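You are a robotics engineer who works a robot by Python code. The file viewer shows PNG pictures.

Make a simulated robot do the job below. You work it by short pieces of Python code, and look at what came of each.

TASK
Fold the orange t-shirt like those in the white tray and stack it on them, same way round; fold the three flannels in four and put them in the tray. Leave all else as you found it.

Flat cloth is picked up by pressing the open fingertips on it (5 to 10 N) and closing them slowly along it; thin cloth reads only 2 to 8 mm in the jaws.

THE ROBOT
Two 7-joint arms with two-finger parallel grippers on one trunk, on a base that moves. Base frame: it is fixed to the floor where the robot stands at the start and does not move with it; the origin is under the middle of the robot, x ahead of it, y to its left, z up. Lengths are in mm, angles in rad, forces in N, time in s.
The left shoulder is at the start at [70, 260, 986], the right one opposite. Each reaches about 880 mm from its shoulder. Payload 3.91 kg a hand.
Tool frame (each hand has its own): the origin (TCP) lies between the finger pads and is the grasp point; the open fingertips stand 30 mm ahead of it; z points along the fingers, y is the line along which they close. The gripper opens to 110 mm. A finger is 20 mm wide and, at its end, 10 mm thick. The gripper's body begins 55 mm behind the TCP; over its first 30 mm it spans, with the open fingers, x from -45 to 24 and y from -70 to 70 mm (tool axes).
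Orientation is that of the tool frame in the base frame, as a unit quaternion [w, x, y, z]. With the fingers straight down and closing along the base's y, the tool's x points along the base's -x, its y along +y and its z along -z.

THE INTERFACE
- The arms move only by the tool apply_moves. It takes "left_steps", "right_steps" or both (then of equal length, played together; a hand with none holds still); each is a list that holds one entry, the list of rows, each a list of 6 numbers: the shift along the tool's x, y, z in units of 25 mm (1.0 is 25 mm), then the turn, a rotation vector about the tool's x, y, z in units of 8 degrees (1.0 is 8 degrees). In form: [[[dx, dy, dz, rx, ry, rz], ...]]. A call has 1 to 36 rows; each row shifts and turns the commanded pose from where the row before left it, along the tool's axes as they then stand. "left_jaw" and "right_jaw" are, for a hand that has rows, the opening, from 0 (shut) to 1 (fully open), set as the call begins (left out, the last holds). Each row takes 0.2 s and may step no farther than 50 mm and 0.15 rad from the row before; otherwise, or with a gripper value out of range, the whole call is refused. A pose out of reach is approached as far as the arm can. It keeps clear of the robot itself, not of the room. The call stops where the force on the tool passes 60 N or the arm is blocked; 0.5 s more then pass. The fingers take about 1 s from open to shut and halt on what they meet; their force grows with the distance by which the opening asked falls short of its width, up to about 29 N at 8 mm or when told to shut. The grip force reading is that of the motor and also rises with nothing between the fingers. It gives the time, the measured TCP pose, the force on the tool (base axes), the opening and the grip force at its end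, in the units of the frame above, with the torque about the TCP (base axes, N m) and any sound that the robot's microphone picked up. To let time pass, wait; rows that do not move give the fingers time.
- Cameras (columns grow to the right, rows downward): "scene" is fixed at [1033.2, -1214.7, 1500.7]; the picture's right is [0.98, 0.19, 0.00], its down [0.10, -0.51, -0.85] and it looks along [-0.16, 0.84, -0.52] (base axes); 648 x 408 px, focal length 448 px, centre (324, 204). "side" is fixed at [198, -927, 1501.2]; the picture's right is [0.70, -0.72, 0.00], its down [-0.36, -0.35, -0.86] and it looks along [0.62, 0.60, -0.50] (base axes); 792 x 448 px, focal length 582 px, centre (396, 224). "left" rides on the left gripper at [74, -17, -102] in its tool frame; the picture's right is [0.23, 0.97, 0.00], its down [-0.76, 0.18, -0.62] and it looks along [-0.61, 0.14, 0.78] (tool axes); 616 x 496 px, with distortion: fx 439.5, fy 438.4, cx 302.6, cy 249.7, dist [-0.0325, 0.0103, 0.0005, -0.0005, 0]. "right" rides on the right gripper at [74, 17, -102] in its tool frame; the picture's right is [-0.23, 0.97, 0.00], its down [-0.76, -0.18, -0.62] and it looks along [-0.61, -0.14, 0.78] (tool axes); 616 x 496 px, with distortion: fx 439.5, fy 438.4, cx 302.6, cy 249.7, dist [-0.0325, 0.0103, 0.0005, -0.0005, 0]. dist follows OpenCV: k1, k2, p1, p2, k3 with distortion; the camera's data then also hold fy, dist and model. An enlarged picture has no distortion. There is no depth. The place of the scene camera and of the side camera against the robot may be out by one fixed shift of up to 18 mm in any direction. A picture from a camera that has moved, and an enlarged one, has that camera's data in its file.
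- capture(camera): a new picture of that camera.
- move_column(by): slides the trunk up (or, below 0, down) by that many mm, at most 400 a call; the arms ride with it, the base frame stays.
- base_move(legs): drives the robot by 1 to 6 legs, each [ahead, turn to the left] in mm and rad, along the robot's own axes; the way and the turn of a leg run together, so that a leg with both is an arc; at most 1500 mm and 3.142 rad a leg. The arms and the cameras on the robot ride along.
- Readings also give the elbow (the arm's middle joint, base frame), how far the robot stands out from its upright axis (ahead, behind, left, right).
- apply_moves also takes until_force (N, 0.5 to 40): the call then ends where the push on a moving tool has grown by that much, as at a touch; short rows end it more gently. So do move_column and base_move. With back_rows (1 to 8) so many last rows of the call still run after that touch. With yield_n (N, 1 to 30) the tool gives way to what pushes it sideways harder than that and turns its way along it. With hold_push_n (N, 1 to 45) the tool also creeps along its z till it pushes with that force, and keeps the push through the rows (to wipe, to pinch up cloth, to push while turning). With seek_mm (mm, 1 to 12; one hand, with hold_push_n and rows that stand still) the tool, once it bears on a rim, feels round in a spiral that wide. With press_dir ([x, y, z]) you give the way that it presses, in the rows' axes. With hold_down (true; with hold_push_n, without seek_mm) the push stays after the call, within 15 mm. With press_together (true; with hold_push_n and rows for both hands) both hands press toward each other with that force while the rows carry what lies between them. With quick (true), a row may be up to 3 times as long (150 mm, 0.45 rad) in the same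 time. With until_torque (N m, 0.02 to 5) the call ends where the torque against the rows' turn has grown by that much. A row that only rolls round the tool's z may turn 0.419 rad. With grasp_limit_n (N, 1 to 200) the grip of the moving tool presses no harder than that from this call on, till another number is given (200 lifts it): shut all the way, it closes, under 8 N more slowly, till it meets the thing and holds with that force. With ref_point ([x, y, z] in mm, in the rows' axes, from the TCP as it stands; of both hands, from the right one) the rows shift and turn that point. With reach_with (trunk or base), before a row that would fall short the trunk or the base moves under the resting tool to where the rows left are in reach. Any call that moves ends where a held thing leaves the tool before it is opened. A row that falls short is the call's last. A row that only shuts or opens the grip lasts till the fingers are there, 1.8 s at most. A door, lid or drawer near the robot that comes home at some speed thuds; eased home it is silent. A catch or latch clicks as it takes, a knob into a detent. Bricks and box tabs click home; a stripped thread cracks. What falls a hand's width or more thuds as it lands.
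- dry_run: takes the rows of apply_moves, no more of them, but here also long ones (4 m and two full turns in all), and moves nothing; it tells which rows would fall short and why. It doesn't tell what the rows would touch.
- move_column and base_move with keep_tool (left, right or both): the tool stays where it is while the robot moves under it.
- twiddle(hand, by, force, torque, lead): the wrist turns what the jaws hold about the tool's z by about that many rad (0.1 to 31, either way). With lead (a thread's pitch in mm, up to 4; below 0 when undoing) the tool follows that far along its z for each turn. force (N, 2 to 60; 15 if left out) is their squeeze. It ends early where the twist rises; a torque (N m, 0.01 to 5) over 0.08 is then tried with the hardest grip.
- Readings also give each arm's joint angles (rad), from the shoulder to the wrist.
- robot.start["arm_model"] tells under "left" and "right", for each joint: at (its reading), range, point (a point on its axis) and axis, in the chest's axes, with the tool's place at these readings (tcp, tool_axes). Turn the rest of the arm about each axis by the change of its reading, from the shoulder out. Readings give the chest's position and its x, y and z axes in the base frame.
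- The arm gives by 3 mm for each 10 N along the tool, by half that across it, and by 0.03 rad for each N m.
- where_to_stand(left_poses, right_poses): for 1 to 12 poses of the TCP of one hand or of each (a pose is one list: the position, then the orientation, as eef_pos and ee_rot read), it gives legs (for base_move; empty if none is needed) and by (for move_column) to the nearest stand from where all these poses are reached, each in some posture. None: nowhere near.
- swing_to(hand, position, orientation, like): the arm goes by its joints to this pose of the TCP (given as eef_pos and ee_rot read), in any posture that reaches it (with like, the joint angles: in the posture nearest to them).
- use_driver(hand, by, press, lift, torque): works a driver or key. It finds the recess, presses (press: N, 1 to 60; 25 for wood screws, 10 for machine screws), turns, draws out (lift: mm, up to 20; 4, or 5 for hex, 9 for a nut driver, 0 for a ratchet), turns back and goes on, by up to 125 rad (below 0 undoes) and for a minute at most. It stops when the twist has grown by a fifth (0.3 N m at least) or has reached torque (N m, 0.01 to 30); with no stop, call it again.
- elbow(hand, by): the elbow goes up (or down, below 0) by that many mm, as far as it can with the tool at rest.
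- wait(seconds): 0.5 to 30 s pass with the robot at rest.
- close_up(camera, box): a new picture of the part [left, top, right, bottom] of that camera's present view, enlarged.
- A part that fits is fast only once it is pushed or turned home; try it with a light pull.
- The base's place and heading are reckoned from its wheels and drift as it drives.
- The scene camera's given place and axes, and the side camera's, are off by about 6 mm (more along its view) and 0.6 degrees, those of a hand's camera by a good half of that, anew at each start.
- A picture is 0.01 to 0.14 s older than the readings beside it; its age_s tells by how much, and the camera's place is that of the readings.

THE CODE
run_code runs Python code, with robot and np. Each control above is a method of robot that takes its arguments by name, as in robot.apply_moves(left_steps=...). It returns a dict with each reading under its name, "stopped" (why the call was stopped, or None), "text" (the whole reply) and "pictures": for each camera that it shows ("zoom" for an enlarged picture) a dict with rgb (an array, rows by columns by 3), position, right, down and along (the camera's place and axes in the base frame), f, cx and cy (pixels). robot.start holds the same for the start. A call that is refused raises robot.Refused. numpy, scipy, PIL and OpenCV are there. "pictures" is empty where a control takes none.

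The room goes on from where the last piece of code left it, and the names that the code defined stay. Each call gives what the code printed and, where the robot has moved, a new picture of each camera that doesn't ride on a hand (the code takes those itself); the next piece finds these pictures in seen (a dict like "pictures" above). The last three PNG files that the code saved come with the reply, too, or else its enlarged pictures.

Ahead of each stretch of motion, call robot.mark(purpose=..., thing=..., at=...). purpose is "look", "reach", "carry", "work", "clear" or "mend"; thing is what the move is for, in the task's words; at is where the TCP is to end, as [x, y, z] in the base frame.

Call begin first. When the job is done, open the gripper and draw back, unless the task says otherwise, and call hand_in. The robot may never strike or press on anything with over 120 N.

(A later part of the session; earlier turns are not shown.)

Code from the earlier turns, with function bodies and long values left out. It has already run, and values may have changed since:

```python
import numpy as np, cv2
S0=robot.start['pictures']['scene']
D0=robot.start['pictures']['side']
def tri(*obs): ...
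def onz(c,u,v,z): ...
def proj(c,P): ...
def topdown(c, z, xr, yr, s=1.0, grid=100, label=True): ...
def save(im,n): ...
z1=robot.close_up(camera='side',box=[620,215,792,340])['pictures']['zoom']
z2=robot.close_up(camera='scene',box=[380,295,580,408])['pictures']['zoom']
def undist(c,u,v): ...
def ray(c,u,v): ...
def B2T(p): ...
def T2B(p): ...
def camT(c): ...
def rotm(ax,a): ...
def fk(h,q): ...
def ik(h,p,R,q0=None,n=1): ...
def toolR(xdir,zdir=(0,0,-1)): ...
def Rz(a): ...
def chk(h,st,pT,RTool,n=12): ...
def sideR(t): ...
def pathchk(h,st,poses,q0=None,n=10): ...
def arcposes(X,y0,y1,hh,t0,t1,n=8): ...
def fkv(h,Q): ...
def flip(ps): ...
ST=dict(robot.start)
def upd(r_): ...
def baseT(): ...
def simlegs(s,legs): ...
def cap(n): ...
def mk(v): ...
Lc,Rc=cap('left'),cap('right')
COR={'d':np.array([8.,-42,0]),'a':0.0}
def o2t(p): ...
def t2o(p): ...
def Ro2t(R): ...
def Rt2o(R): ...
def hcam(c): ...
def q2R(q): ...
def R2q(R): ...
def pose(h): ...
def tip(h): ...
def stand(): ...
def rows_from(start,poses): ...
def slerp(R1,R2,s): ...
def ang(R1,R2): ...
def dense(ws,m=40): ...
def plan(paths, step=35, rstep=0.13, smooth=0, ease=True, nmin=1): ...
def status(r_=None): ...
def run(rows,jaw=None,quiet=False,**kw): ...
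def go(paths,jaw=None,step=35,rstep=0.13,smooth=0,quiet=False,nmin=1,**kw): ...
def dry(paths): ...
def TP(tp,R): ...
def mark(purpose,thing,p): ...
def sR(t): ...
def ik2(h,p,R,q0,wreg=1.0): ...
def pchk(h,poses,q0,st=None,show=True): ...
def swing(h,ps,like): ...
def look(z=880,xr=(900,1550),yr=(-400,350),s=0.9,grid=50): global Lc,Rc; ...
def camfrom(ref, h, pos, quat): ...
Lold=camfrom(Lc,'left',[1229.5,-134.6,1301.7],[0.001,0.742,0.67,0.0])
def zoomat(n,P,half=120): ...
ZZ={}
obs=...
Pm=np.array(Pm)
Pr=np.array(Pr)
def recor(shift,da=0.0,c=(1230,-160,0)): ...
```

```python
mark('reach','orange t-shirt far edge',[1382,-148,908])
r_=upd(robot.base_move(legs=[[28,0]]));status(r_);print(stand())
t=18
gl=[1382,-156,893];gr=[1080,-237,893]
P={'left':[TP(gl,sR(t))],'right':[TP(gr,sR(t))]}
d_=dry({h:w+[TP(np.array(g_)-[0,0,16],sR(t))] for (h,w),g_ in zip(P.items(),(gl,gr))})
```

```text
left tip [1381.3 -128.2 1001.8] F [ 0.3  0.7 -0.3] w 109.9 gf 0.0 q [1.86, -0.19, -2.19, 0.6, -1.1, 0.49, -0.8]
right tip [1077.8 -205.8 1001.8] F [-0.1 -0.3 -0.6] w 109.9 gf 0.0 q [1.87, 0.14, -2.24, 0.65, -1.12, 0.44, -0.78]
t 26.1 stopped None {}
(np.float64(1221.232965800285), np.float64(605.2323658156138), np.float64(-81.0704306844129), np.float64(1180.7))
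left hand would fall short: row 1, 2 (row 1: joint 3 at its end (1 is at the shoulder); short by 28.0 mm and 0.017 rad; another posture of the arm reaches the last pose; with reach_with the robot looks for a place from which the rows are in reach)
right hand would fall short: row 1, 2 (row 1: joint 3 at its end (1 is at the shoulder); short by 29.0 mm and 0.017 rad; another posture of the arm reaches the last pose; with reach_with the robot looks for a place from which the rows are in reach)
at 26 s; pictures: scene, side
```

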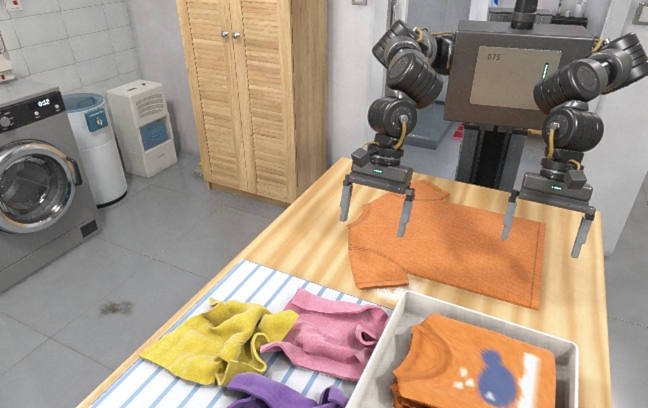

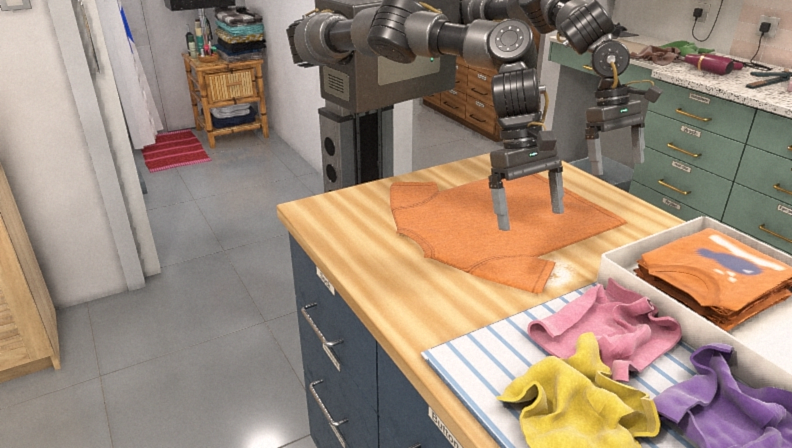

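```python
for t in (22,25,28,32):
    print(t)
    dry({'left':[TP(gl,sR(t)),TP([1382,-156,878],sR(t))]+flip(arcposes(1365,-156,-30,50,t,40,6)),'right':[TP(gr,sR(t)),TP([1080,-237,878],sR(t))]+flip(arcposes(1097,-237,60,110,t,32,6))})
```

```text
22
every row is in reach
25
every row is in reach
28
every row is in reach
32
every row is in reach
at 26 s; pictures: scene, side
```

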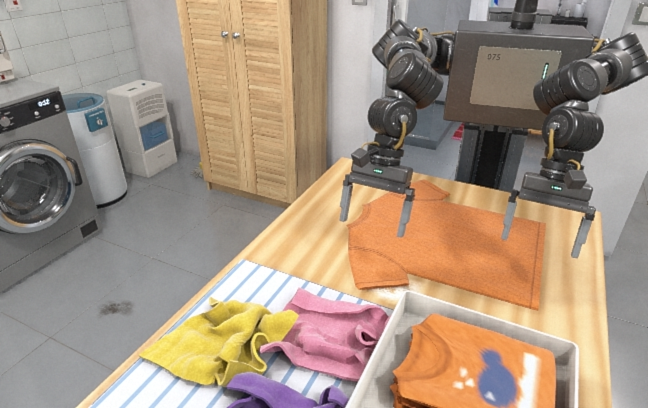

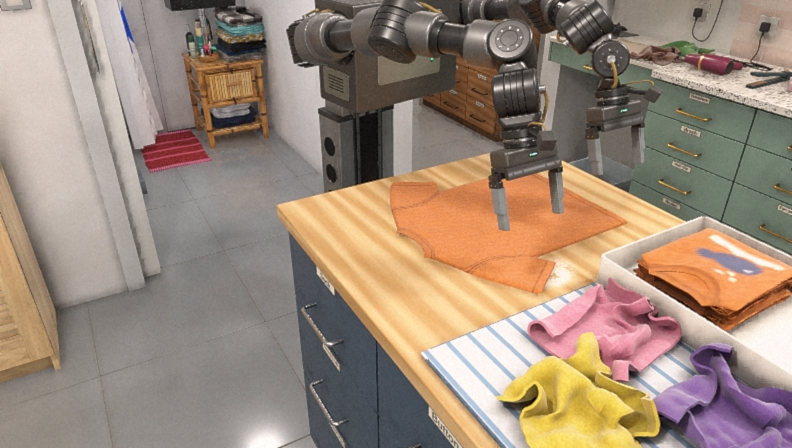

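```python
t=24
gl=[1382,-156,895];gr=[1080,-237,895]
go({'left':[TP(gl,sR(t))],'right':[TP(gr,sR(t))]},jaw=40,step=22)
def down_dir(h): return [float(x) for x in (pose(h)[1].T@np.array([0,0,-1.]))]
def press(hands,n=7,rows=4,jaw=None,shift=None,quiet=False,**kw):
    rw={}
    for h in hands:
        d=np.zeros(3) if shift is None else pose(h)[1].T@np.array(shift[h],float)/25/rows
        rw[h]=[[float(d[0]),float(d[1]),float(d[2]),0,0,0]]*rows
    return run(rw,jaw,quiet,hold_push_n=n,press_dir=down_dir(hands[0]),**kw)
press(['left','right'],7,rows=6)
look(881,(980,1450),(-300,-50),1.8,grid=25)
```

```text
left tip [1381.7 -153.9  896.5] F [ 0.1  0.7 -0.1] w 40.3 gf 0.1 q [1.64, -0.23, -2.26, 0.46, -0.92, 0.38, -0.78]
right tip [1079.9 -234.7  896.4] F [ 0.1 -0.1 -0.2] w 40.3 gf 0.1 q [1.65, 0.09, -2.28, 0.48, -0.92, 0.37, -0.77]
t 28.0 stopped None {"left joints allow a turn about the tool's z of": [2.443, -3.84], "right joints allow a turn about the tool's z of": [4.014, -2.443]} | left joints allow a turn about the tool's z of: [2.443, -3.84] / right joints allow a turn about the tool's z of: [4.014, -2.443]
left tip [1381.5 -154.1  880.4] F [ 0.5 -0.2  2.7] w 40.3 gf 0.0 q [1.61, -0.24, -2.28, 0.43, -0.89, 0.39, -0.78]
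right tip [1079.7 -234.9  880.2] F [ 0.2 -0.1  1.4] w 40.3 gf 0.6 q [1.61, 0.08, -2.29, 0.45, -0.89, 0.38, -0.77]
t 29.6 stopped None {'left_mean force': [0.43, 0.27, 0.51], 'right_mean force': [0.09, -0.09, 0.24], "left joints allow a turn about the tool's z of": [2.443, -3.84], "right joints allow a turn about the tool's z of": [3.84, -2.443]} | left_mean force: [0.43, 0.27, 0.51] / right_mean force: [0.09, -0.09, 0.24] / left joints allow a turn about the tool's z of: [2.443, -3.84] / right joints allow a turn about the tool's z of: [3.84, -2.443]
at 30 s; pictures: scene, side, h.png, t1.png
```

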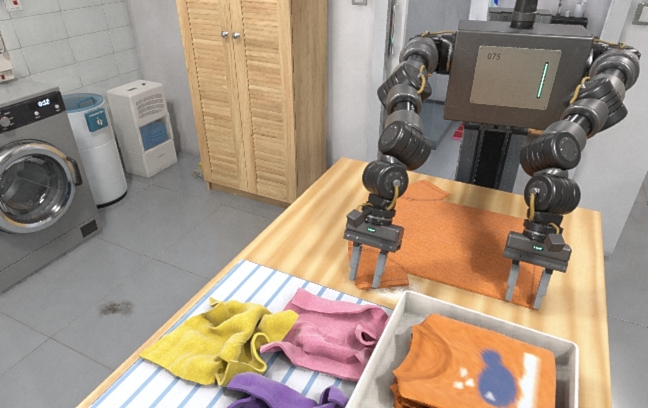

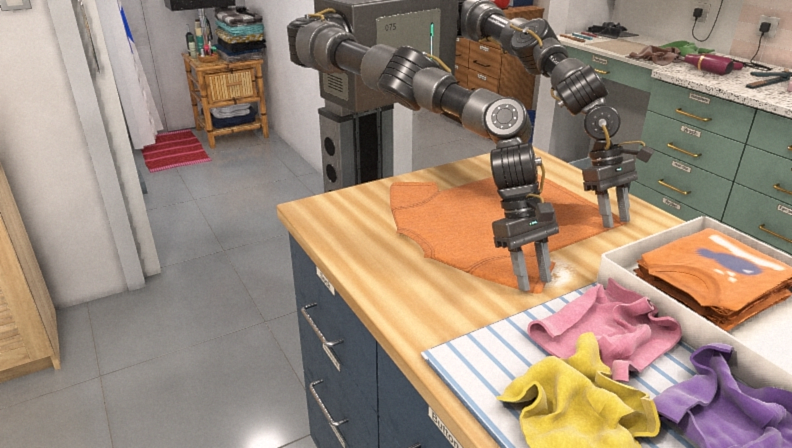

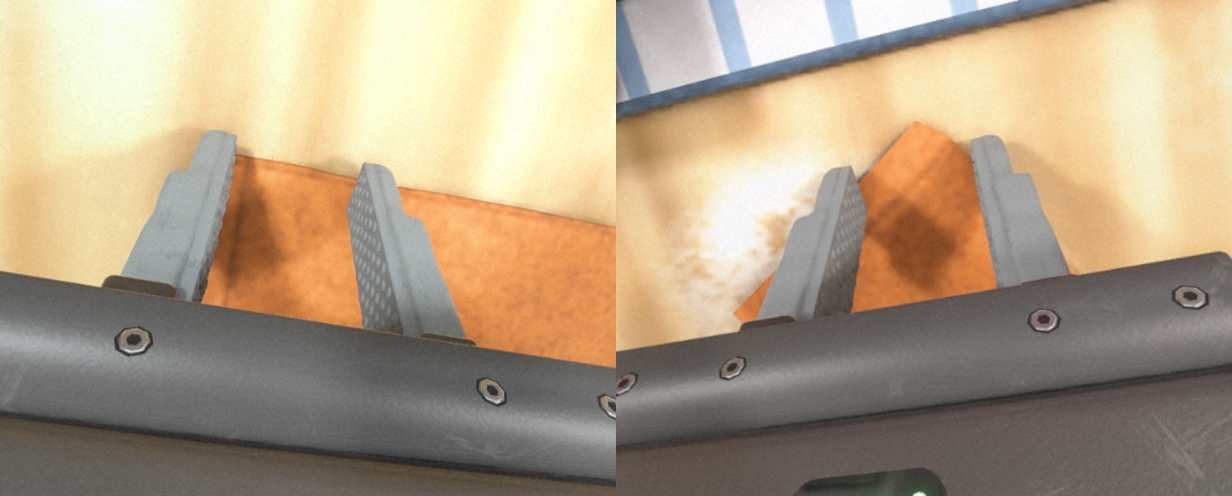

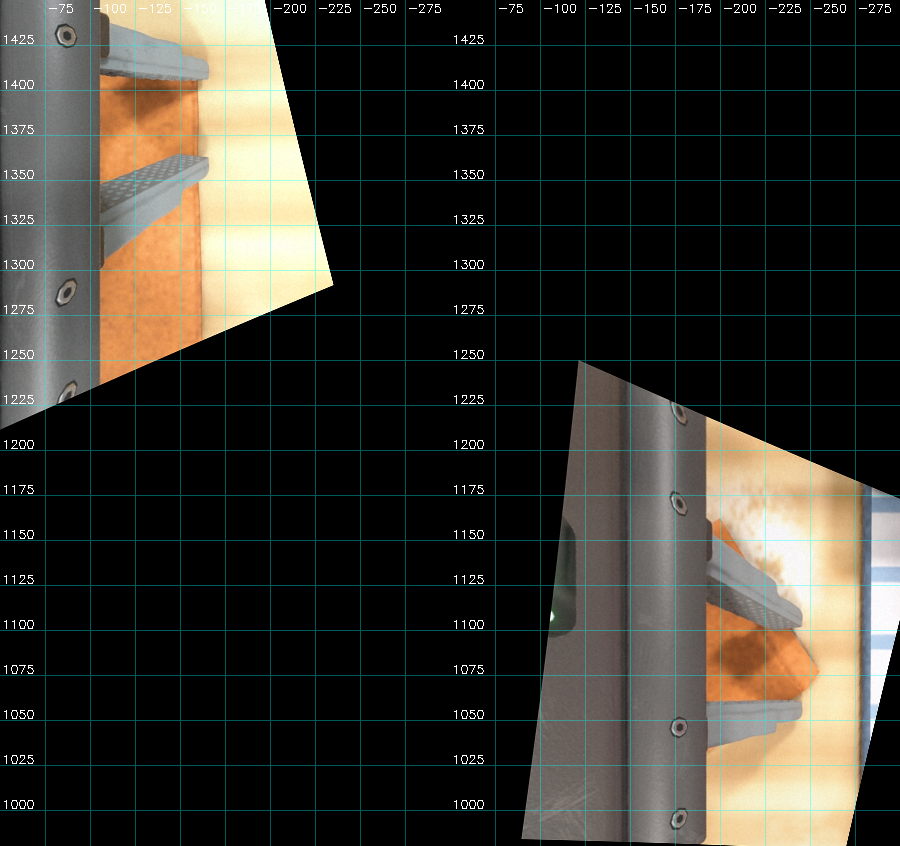

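```python
def status(r_=None,q=False):
    s=''
    for h in('left','right'):
        s+=f"{h[0]} tip {tip(h).round(1)} F {B2T(ST[h+'_ft_force']).round(1)} w {ST[h+'_gripper_width']} gf {ST[h+'_grip_force']} q {np.round(ST[h+'_joint angles'],1).tolist()}\n"
    if r_ is not None:
        s+=f"t {r_['time_s']} stopped {r_['stopped']}"
        tl=[l for l in r_['text'].split('\n') if l.split(':')[0] not in robot.start and 'allow a turn' not in l]
        if tl: s+=' | '+' / '.join(tl)
    print(s)
mark('work','orange t-shirt far side',pose('left')[0]+[-16,0,0])
press(['left','right'],7,rows=3)
for j in (28,16,0):
    press(['left','right'],7,rows=2 if j else 4,jaw=j,shift={'left':[-5.5,0,0],'right':[5.5,0,0]})
Lc,Rc=hcam(cap('left')),hcam(cap('right'))
save(np.hstack([Lc['rgb'],Rc['rgb']]),'h.png')
save(np.hstack([zoomat('scene',tip('right'),90)['rgb'],zoomat('scene',tip('left'),90)['rgb']]),'z.png')
```

```text
l tip [1381.6 -154.   880.2] F [-0.3 -0.2  5.2] w 40.3 gf 0.1 q [1.6, -0.2, -2.3, 0.4, -0.9, 0.4, -0.8]
r tip [1079.8 -235.1  879.7] F [-0.1 -0.1  6. ] w 40.3 gf 0.0 q [1.6, 0.1, -2.3, 0.4, -0.9, 0.4, -0.8]
t 30.4 stopped None | left_mean force: [0.02, 0.11, 4.53] / right_mean force: [0.19, -0.34, 4.23]
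l tip [1376.8 -153.7  880.2] F [ 1.4 -0.   6.8] w 27.1 gf 0.2 q [1.6, -0.3, -2.3, 0.4, -0.9, 0.4, -0.8]
r tip [1084.5 -234.8  879.8] F [-0.7  0.6  5.7] w 27.4 gf 0.0 q [1.6, 0.1, -2.3, 0.4, -0.9, 0.4, -0.8]
t 31.4 stopped None
l tip [1372.8 -153.7  880.2] F [1.9 0.7 7.4] w 14.5 gf 0.8 q [1.6, -0.3, -2.3, 0.4, -0.9, 0.4, -0.8]
r tip [1089.6 -234.4  879.7] F [-1.7  0.6  7.7] w 15.2 gf 0.1 q [1.6, 0.0, -2.3, 0.4, -0.9, 0.4, -0.8]
t 32.5 stopped None
l tip [1366.3 -153.4  880.3] F [1.3 1.4 6.5] w 3.0 gf 28.8 q [1.6, -0.3, -2.3, 0.4, -0.9, 0.4, -0.8]
r tip [1094.8 -234.7  879.8] F [-2.1  0.5  7.7] w 3.3 gf 29.0 q [1.6, 0.0, -2.3, 0.4, -0.9, 0.4, -0.8]
t 33.6 stopped None
at 34 s; pictures: scene, side, h.png, z.png
```

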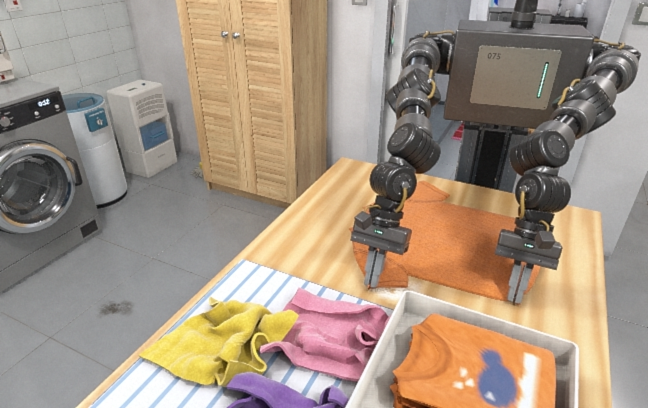

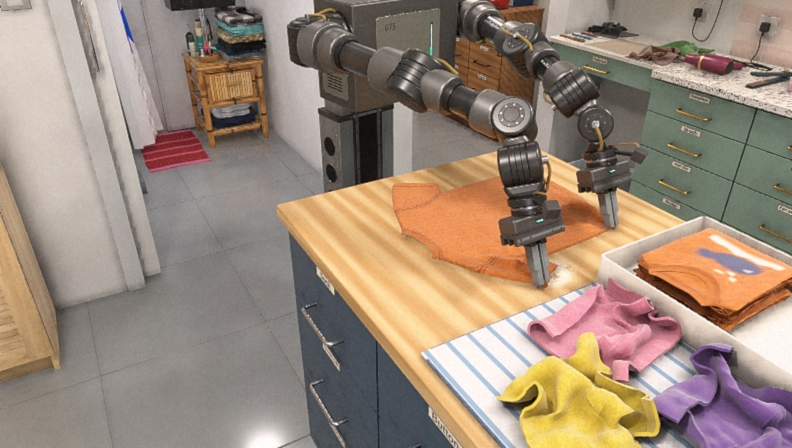

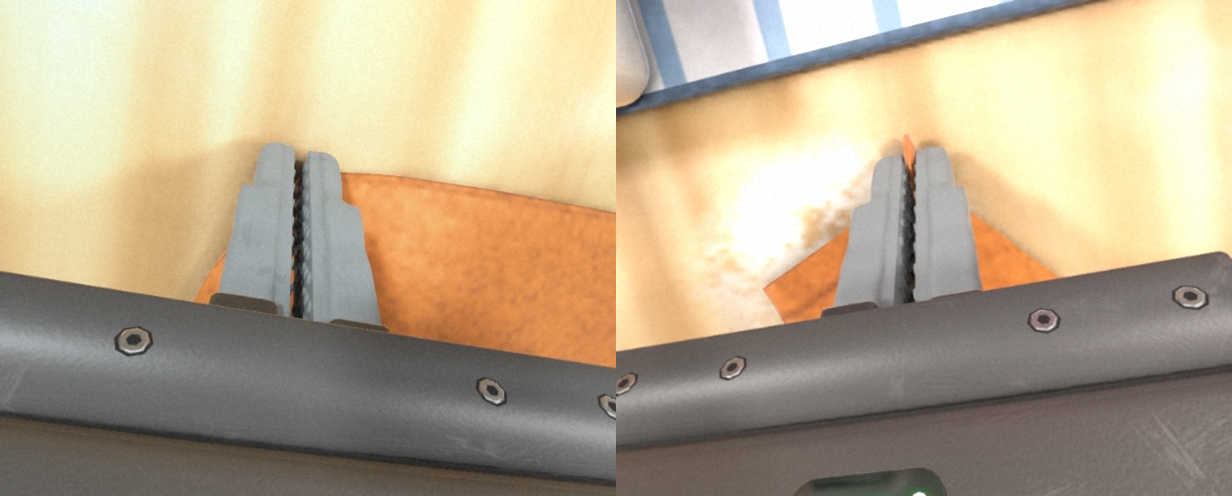

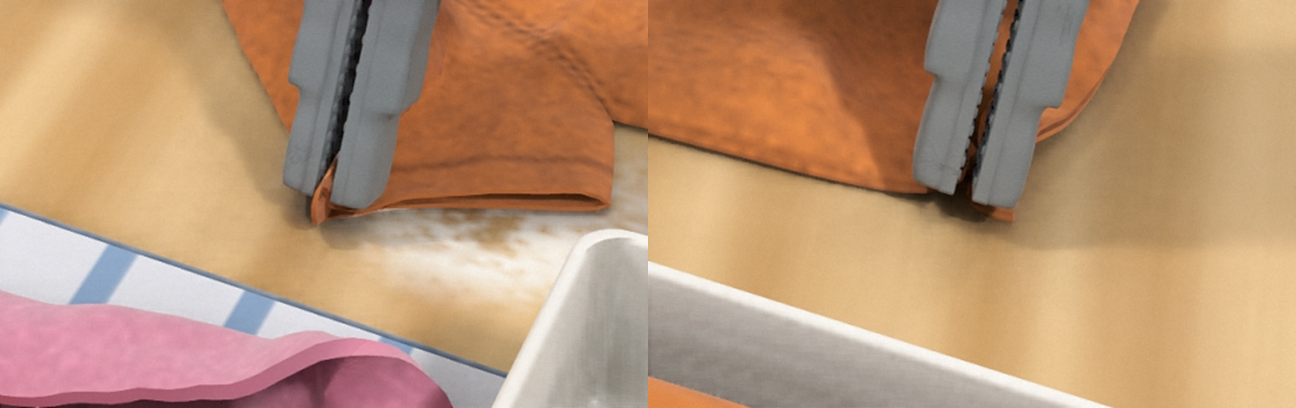

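```python
def arc(p0,p1,hh,Rf,s0,s1,n=12):
    out=[]
    for s in np.linspace(s0,s1,n+1)[1:]:
        w=(1-np.cos(np.pi*s))/2;tp=np.array(p0,float)*(1-w)+np.array(p1,float)*w+[0,0,hh*np.sin(np.pi*s)]
        out.append(TP(tp,Rf(s)))
    return out
l0,r0=tip('left'),tip('right')
l1=[1368,-18,892];r1=[1093,60,894]
mark('work','orange t-shirt far side',np.array(r1)+[0,15,25])
fl=lambda s:sR(24+16*s);fr=lambda s:sR(24+8*s)
go({'left':arc(l0,l1,48,fl,0,.55),'right':arc(r0,r1,115,fr,0,.55)},step=18)
def views(P,half=280,hand=True):
    global Lc,Rc,ZS,ZD
    ZS,ZD=zoomat('scene',P,half),zoomat('side',P,half)
    save(np.hstack([cv2.resize(ZS['rgb'],(712,448)),ZD['rgb']]),'z.png')
    if hand:
        Lc,Rc=hcam(cap('left')),hcam(cap('right'));save(np.hstack([Lc['rgb'],Rc['rgb']]),'h.png')
views([1190,-30,900])
```

```text
l tip [1367.   -76.4  930.8] F [0.2 0.6 0.3] w 3.0 gf 28.5 q [1.8, 0.1, -2.0, 1.4, -1.0, -0.2, -0.4]
r tip [1094.2  -65.3  997.6] F [ 0.1  0.  -0.2] w 3.3 gf 28.8 q [2.0, 0.5, -2.0, 1.7, -1.2, -0.2, -0.2]
t 36.9 stopped None
at 37 s; pictures: scene, side, z.png, h.png
```

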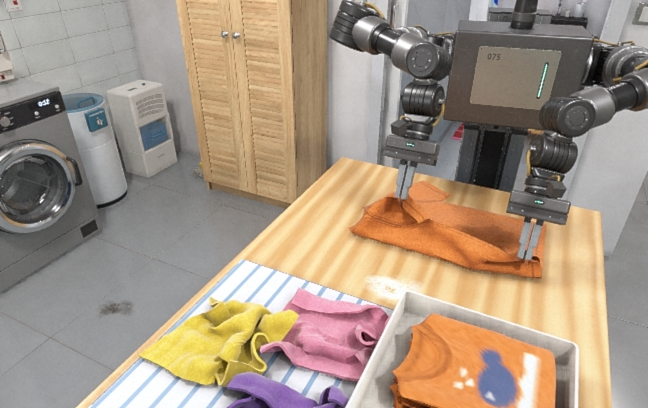

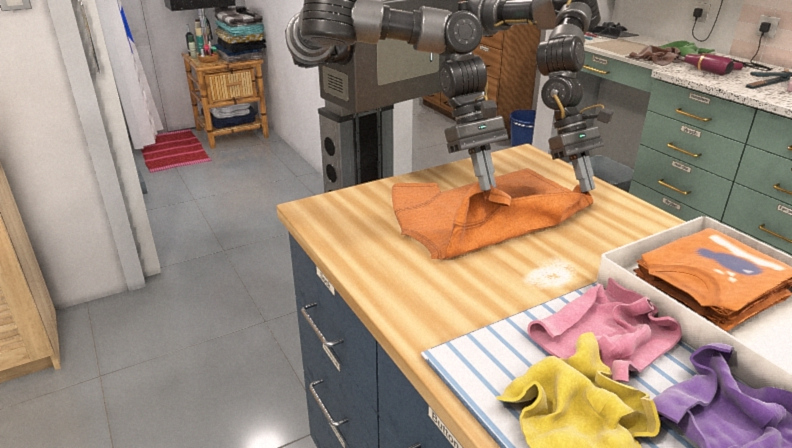

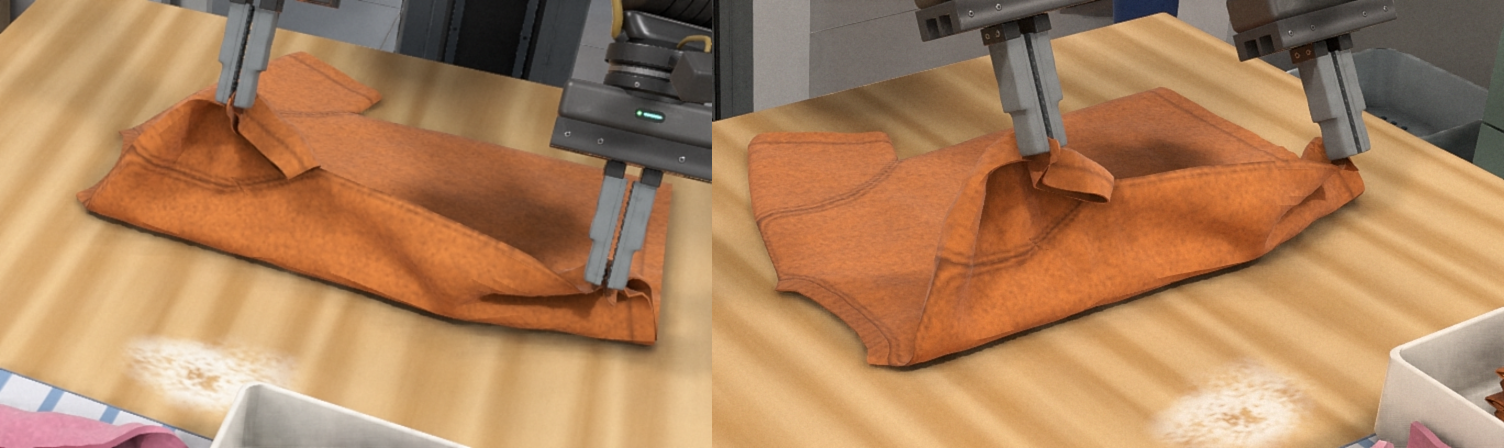

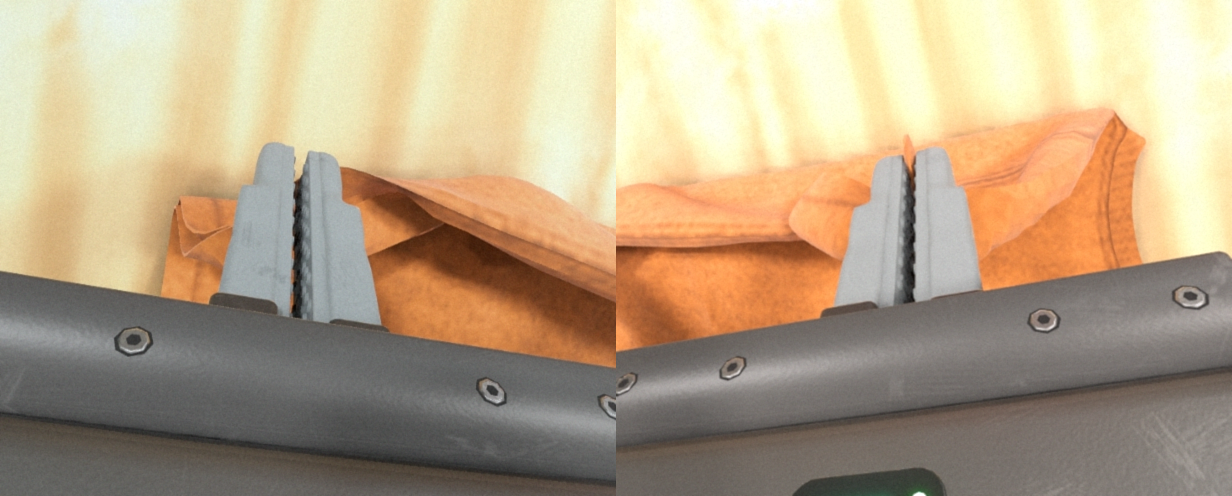

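```python
for c_,uv,z_ in[(Rc,(496,110),888),(Rc,(527,143),880),(Rc,(330,150),890),(Rc,(100,183),895),(Lc,(178,197),890),(Lc,(160,300),880),(Lc,(490,177),895)]: print(uv,onz(c_,*uv,z_).round(1))
for te in (50,58,65):
    l1=[1368,-40,897];r1=[1093,36,899]
    fl=lambda s:sR(33+(te-33)*(s-.55)/.45);fr=lambda s:sR(28.5+(te-28.5)*(s-.55)/.45)
    print(te);dry({'left':[TP([1368,-58,922],sR((33+te)/2)),TP(l1,sR(te))],'right':[TP([1093,0,965],sR((28+te)/2)),TP(r1,sR(te))]})
```

```text
(496, 110) [993.5 -81.8 888. ]
(527, 143) [976.2 -60.5 880. ]
(330, 150) [1087.6  -78.4  890. ]
(100, 183) [1228.3  -87.1  895. ]
(178, 197) [1413.2  -62.6  890. ]
(160, 300) [1414.9  -14.8  880. ]
(490, 177) [1280.5  -98.2  895. ]
50
every row is in reach
58
right hand would fall short: row 2 (row 2: joint 3, 5 at its end (1 is at the shoulder); short by 16.0 mm and 0.052 rad; another posture of the arm reaches the last pose; with reach_with the robot looks for a place from which the rows are in reach)
65
right hand would fall short: row 2 (row 2: joint 3, 5 at its end (1 is at the shoulder); short by 37.0 mm and 0.14 rad; another posture of the arm reaches the last pose; with reach_with the robot looks for a place from which the rows are in reach)
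at 37 s; pictures: scene, side
```

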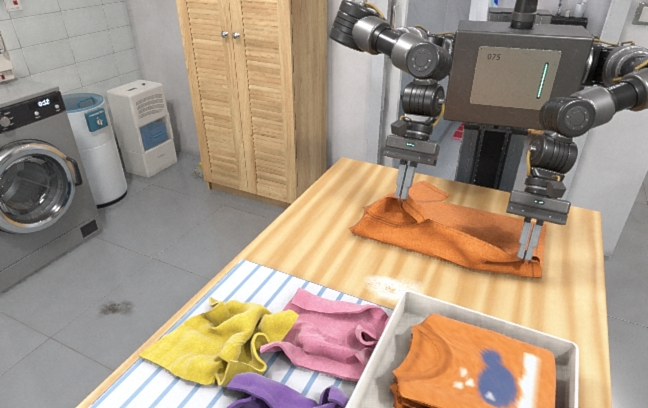

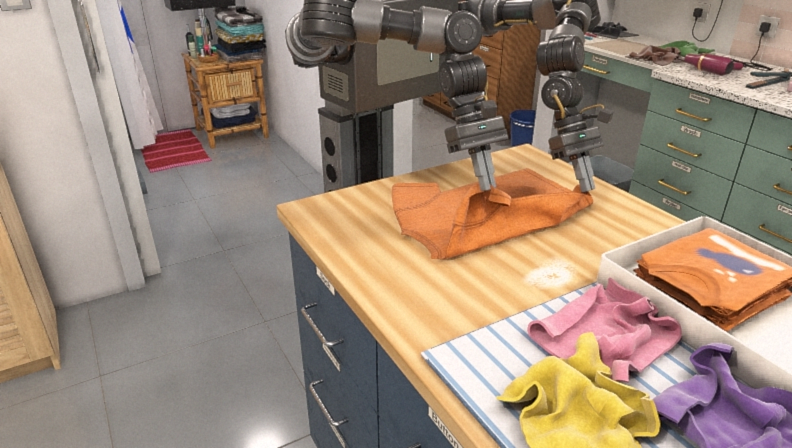

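```python
go({'left':[TP([1370,-62,922],sR(43)),TP([1372,-50,908],sR(54)),TP([1373,-45,897],sR(62))],
    'right':[TP([1093,-15,978],sR(36)),TP([1091,22,942],sR(44)),TP([1089,38,901],sR(50))]},step=18,rstep=0.07,smooth=12)
views([1190,-30,900])
```

```text
l tip [1372.7  -44.7  897.5] F [-0.6  0.7  2.2] w 3.0 gf 29.2 q [1.7, 0.2, -2.2, 1.8, -0.7, -1.1, -0.3]
r tip [1089.9   38.   900.4] F [0.2 0.1 0. ] w 3.3 gf 29.0 q [1.9, 0.1, -2.5, 2.3, -1.3, -0.9, 0.9]
t 39.8 stopped None
at 40 s; pictures: scene, side, z.png, h.png
```

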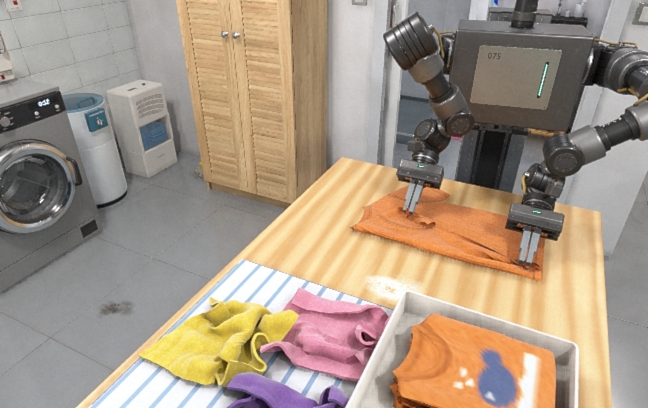

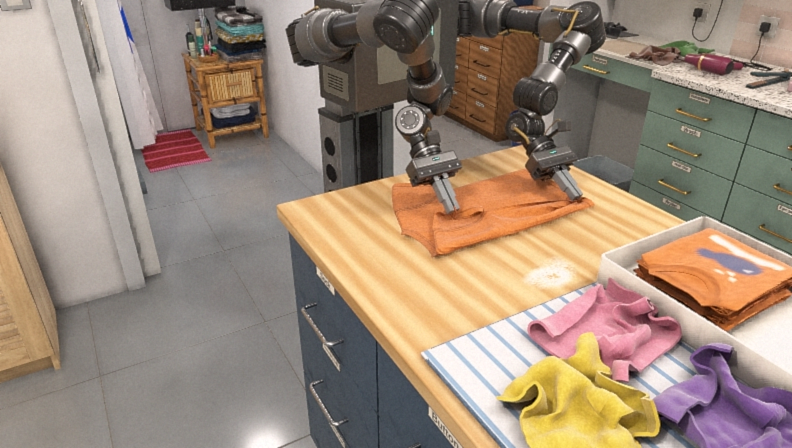

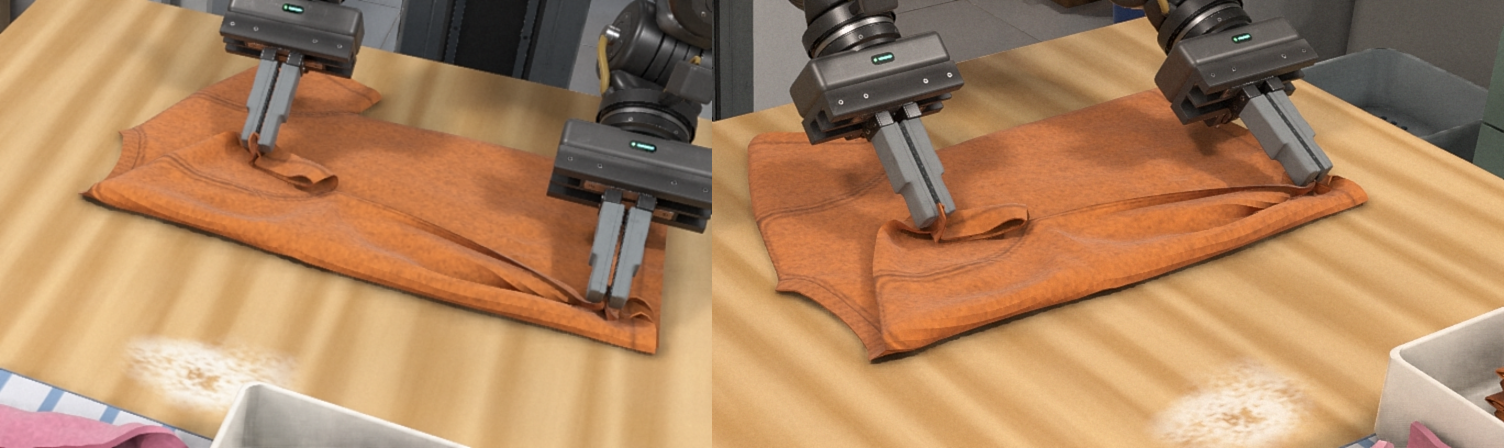

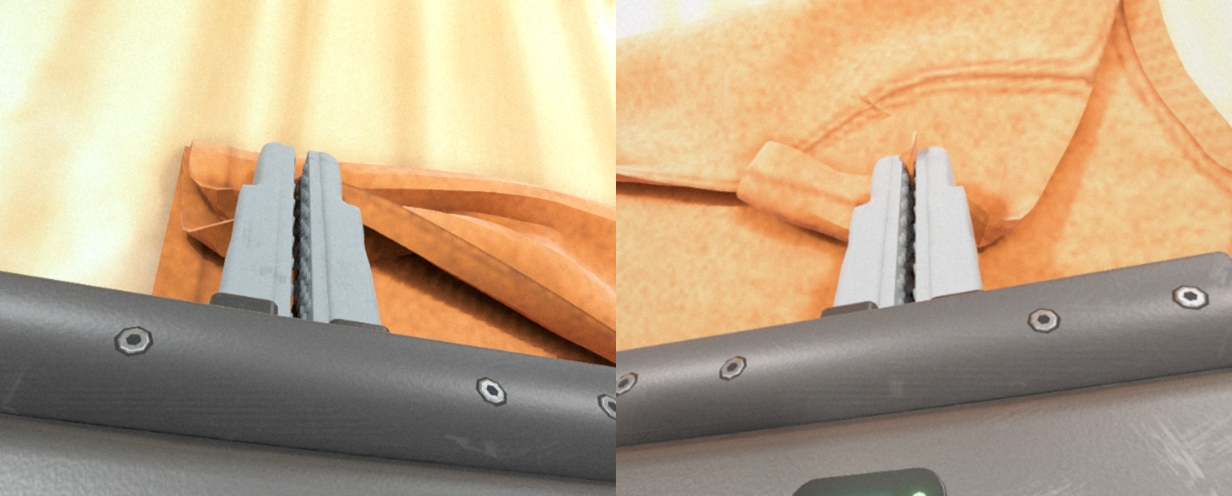

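```python
for c_,uv,z_ in[(Lc,(190,145),890),(Lc,(490,177),890),(Lc,(600,205),890)]: print(uv,onz(c_,*uv,z_).round(1))
mark('clear','orange t-shirt',[1380,20,990])
run({h:[[0]*6]*2 for h in('left','right')},jaw=32,quiet=True)
go({'left':[TP([1373,-28,910],sR(58)),TP([1378,0,975],sR(30))],
    'right':[TP([1089,48,915],sR(46)),TP([1085,50,985],sR(20))]},step=25,rstep=0.1,smooth=12)
views([1190,-30,900])
def tops(z,xr,yr,s=1.0,cams=None,grid=50,name='t1.png'):
    save(np.hstack([topdown(c_,z,xr,yr,s,grid=grid) for c_ in (cams or [ZS,ZD])]),name)
tops(885,(930,1450),(-150,300),1.3)
```

```text
(190, 145) [1413.6  -56.   890. ]
(490, 177) [1295.2  -71.1  890. ]
(600, 205) [1242.9  -69.7  890. ]
l tip [ 1.3777e+03 -7.0000e-01  9.7540e+02] F [0.9 0.5 0.7] w 32.0 gf 0.1 q [1.9, 0.2, -1.8, 1.7, -1.2, -0.2, -0.2]
r tip [1085.6   49.8  984.5] F [ 0.4  0.1 -0.3] w 32.3 gf 0.0 q [2.2, 0.5, -2.1, 2.1, -1.1, -0.0, 0.2]
t 43.0 stopped None
at 43 s; pictures: scene, side, z.png, h.png, t1.png
```

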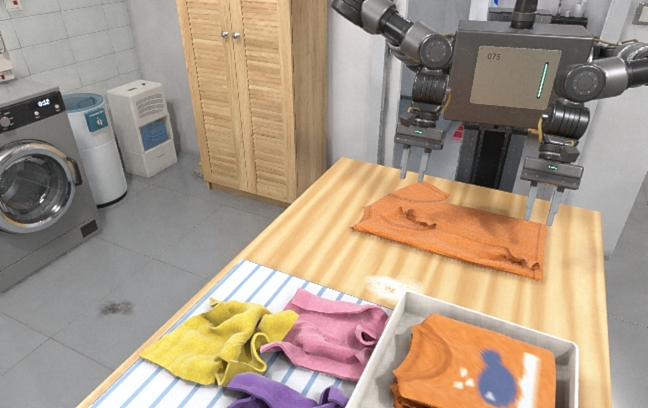

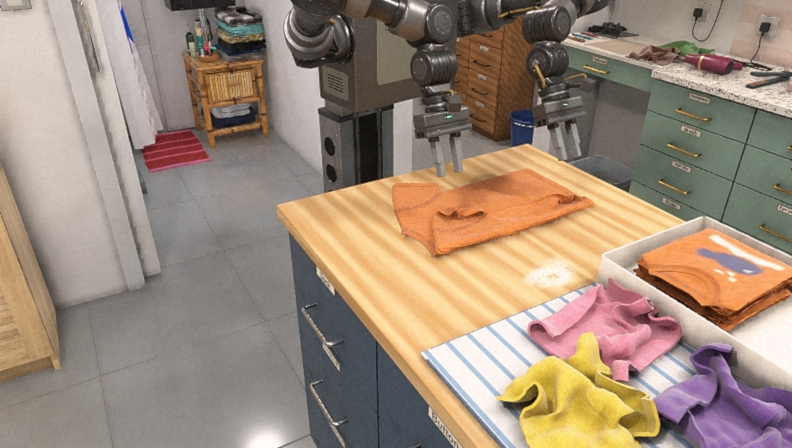

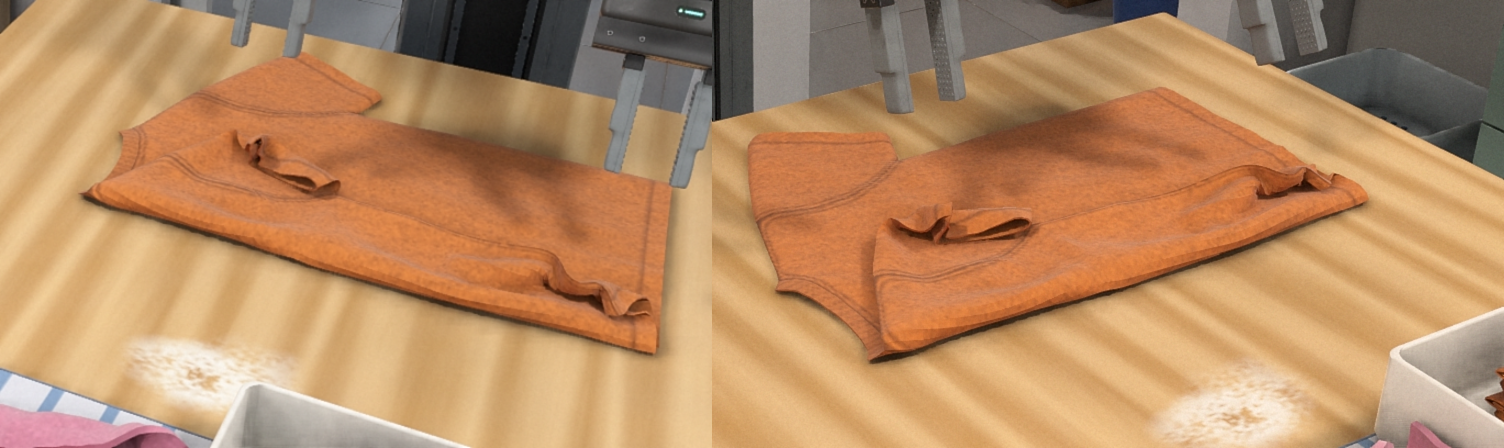

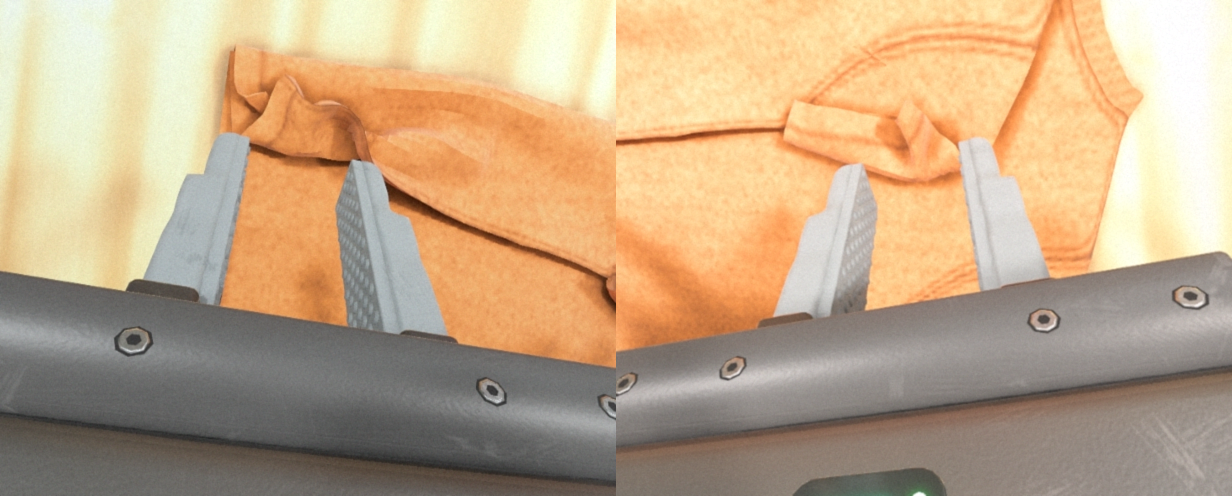

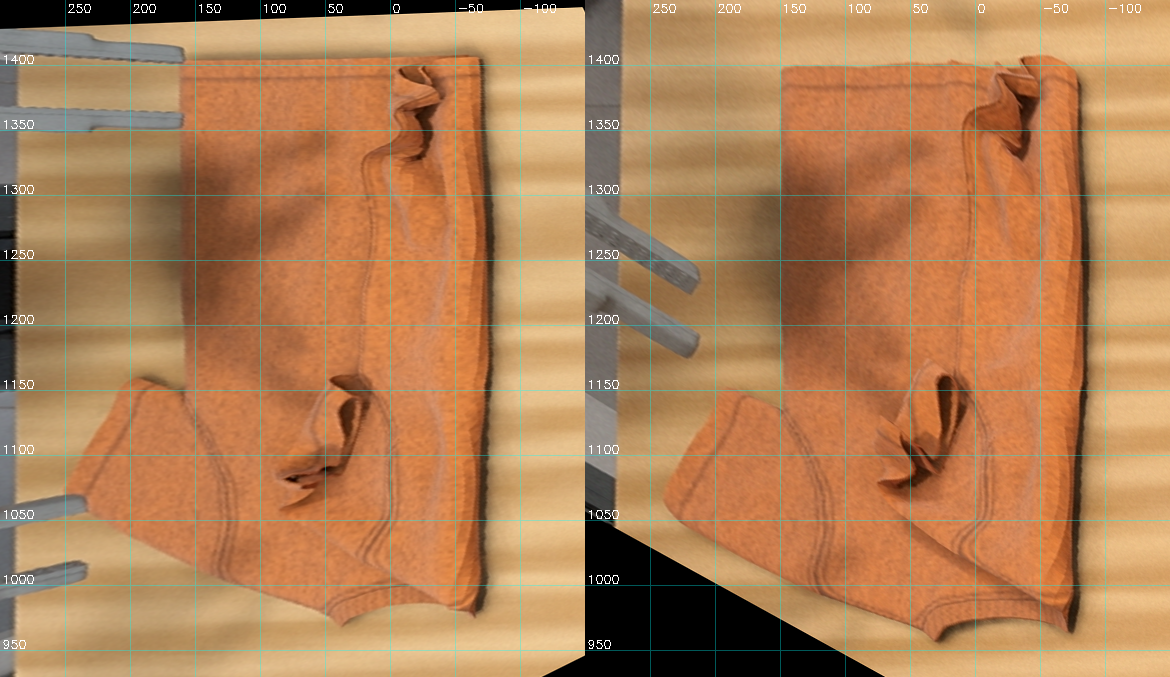

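```python
tops(884,(930,1450),(-130,220),1.5,cams=[Lc,Rc],grid=25)
for c_,uv,z_ in[(Lc,(237,45),886),(Lc,(450,76),886),(Lc,(610,120),886),(Lc,(600,272),885),(Lc,(400,195),886),(Rc,(527,97),880),(Rc,(10,140),885),(Rc,(480,260),880),(Rc,(380,150),888)]: print(uv,onz(c_,*uv,z_).round(1))
z1T,z2T=camT(z1),camT(z2)
save(np.hstack([topdown(z1T,941,(1170,1470),(-540,-270),2,grid=25),topdown(z2T,941,(1170,1470),(-540,-270),2,grid=25)]),'t2.png')
save(np.hstack([zoomat('scene',[1080,30,890],70)['rgb'],zoomat('scene',[1375,-30,890],70)['rgb']]),'z.png')
```

```text
(237, 45) [1414.2  -64.7  886. ]
(450, 76) [1298.7  -75.   886. ]
(610, 120) [1196.1  -73.5  886. ]
(600, 272) [1173.6   15.6  885. ]
(400, 195) [1312.    -6.1  886. ]
(527, 97) [969.8  45.8 880. ]
(10, 140) [1261.4    6.5  885. ]
(480, 260) [1002.5  134.4  880. ]
(380, 150) [1051.5   56.8  888. ]
at 43 s; pictures: t1.png, t2.png, z.png
```

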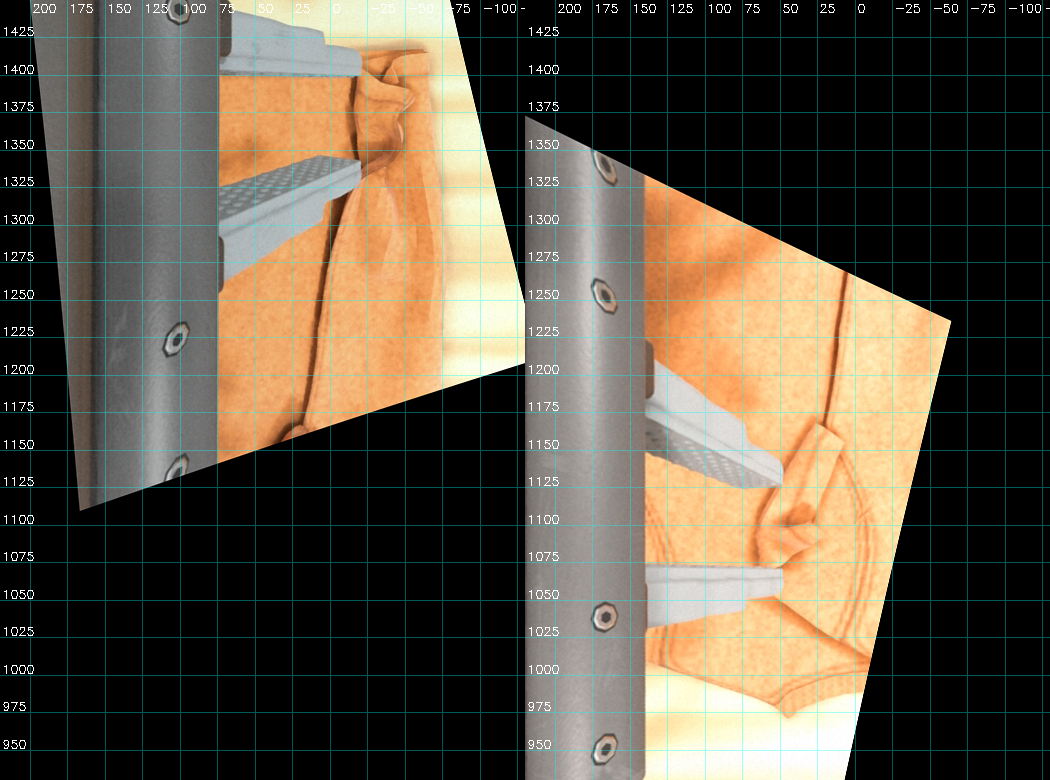

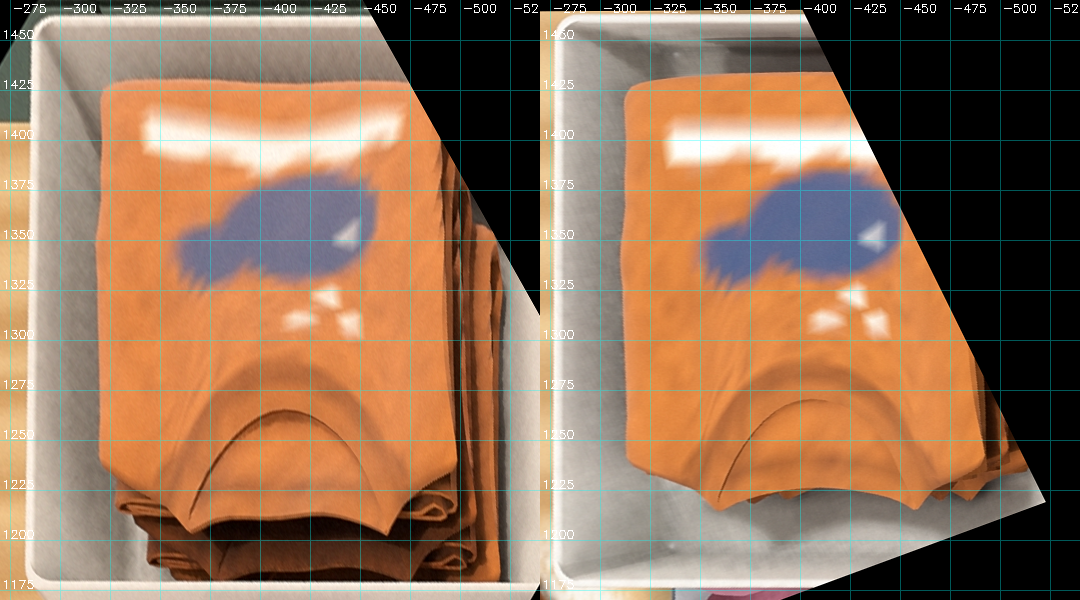

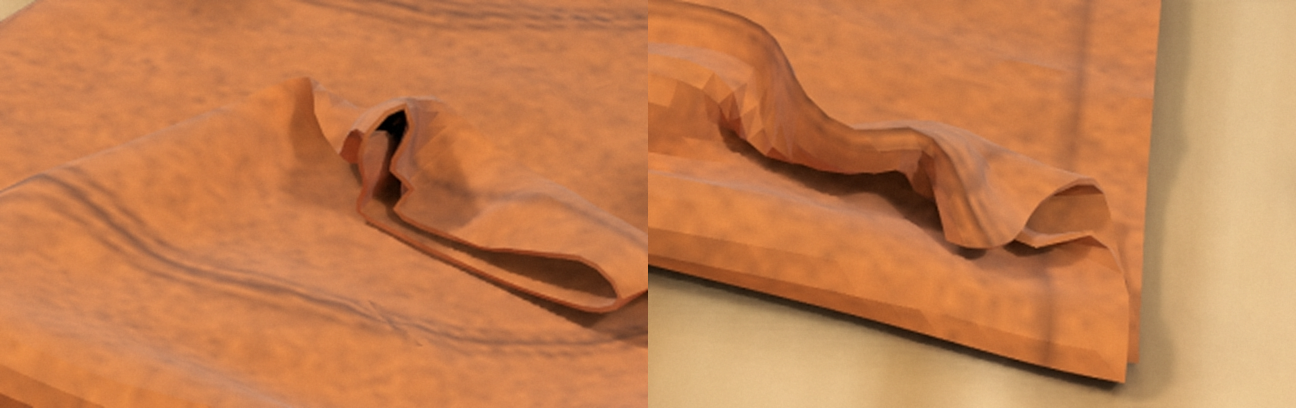

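```python
def hzoom(h,P,half=50):
    c_=Lc if h=='left' else Rc;u,v=proj(c_,P);d=np.linalg.norm(np.array(P)-c_['position']);w=half*c_['f']/d;hh=w*496/616
    box=[max(0,u-w),max(0,v-hh),min(616,u+w),min(496,v+hh)]
    return hcam(robot.close_up(camera=h,box=[int(round(float(x))) for x in box])['pictures']['zoom'])
def padh(ims):
    H=max(i.shape[0] for i in ims);return np.hstack([np.pad(i,((0,H-i.shape[0]),(0,0),(0,0))) for i in ims])
HA=hzoom('left',[1375,-35,895],60);HB=zoomat('scene',[1375,-35,895],60);HC=zoomat('side',[1375,-35,895],70)
save(padh([HA['rgb'],HB['rgb'],HC['rgb']]),'a.png')
SA=hzoom('right',[1095,40,895],65);SB=zoomat('scene',[1095,40,895],65);SC=zoomat('side',[1095,40,895],75)
save(padh([SA['rgb'],SB['rgb'],SC['rgb']]),'b.png')
```

```text
at 43 s; pictures: none, as the robot has not moved
```

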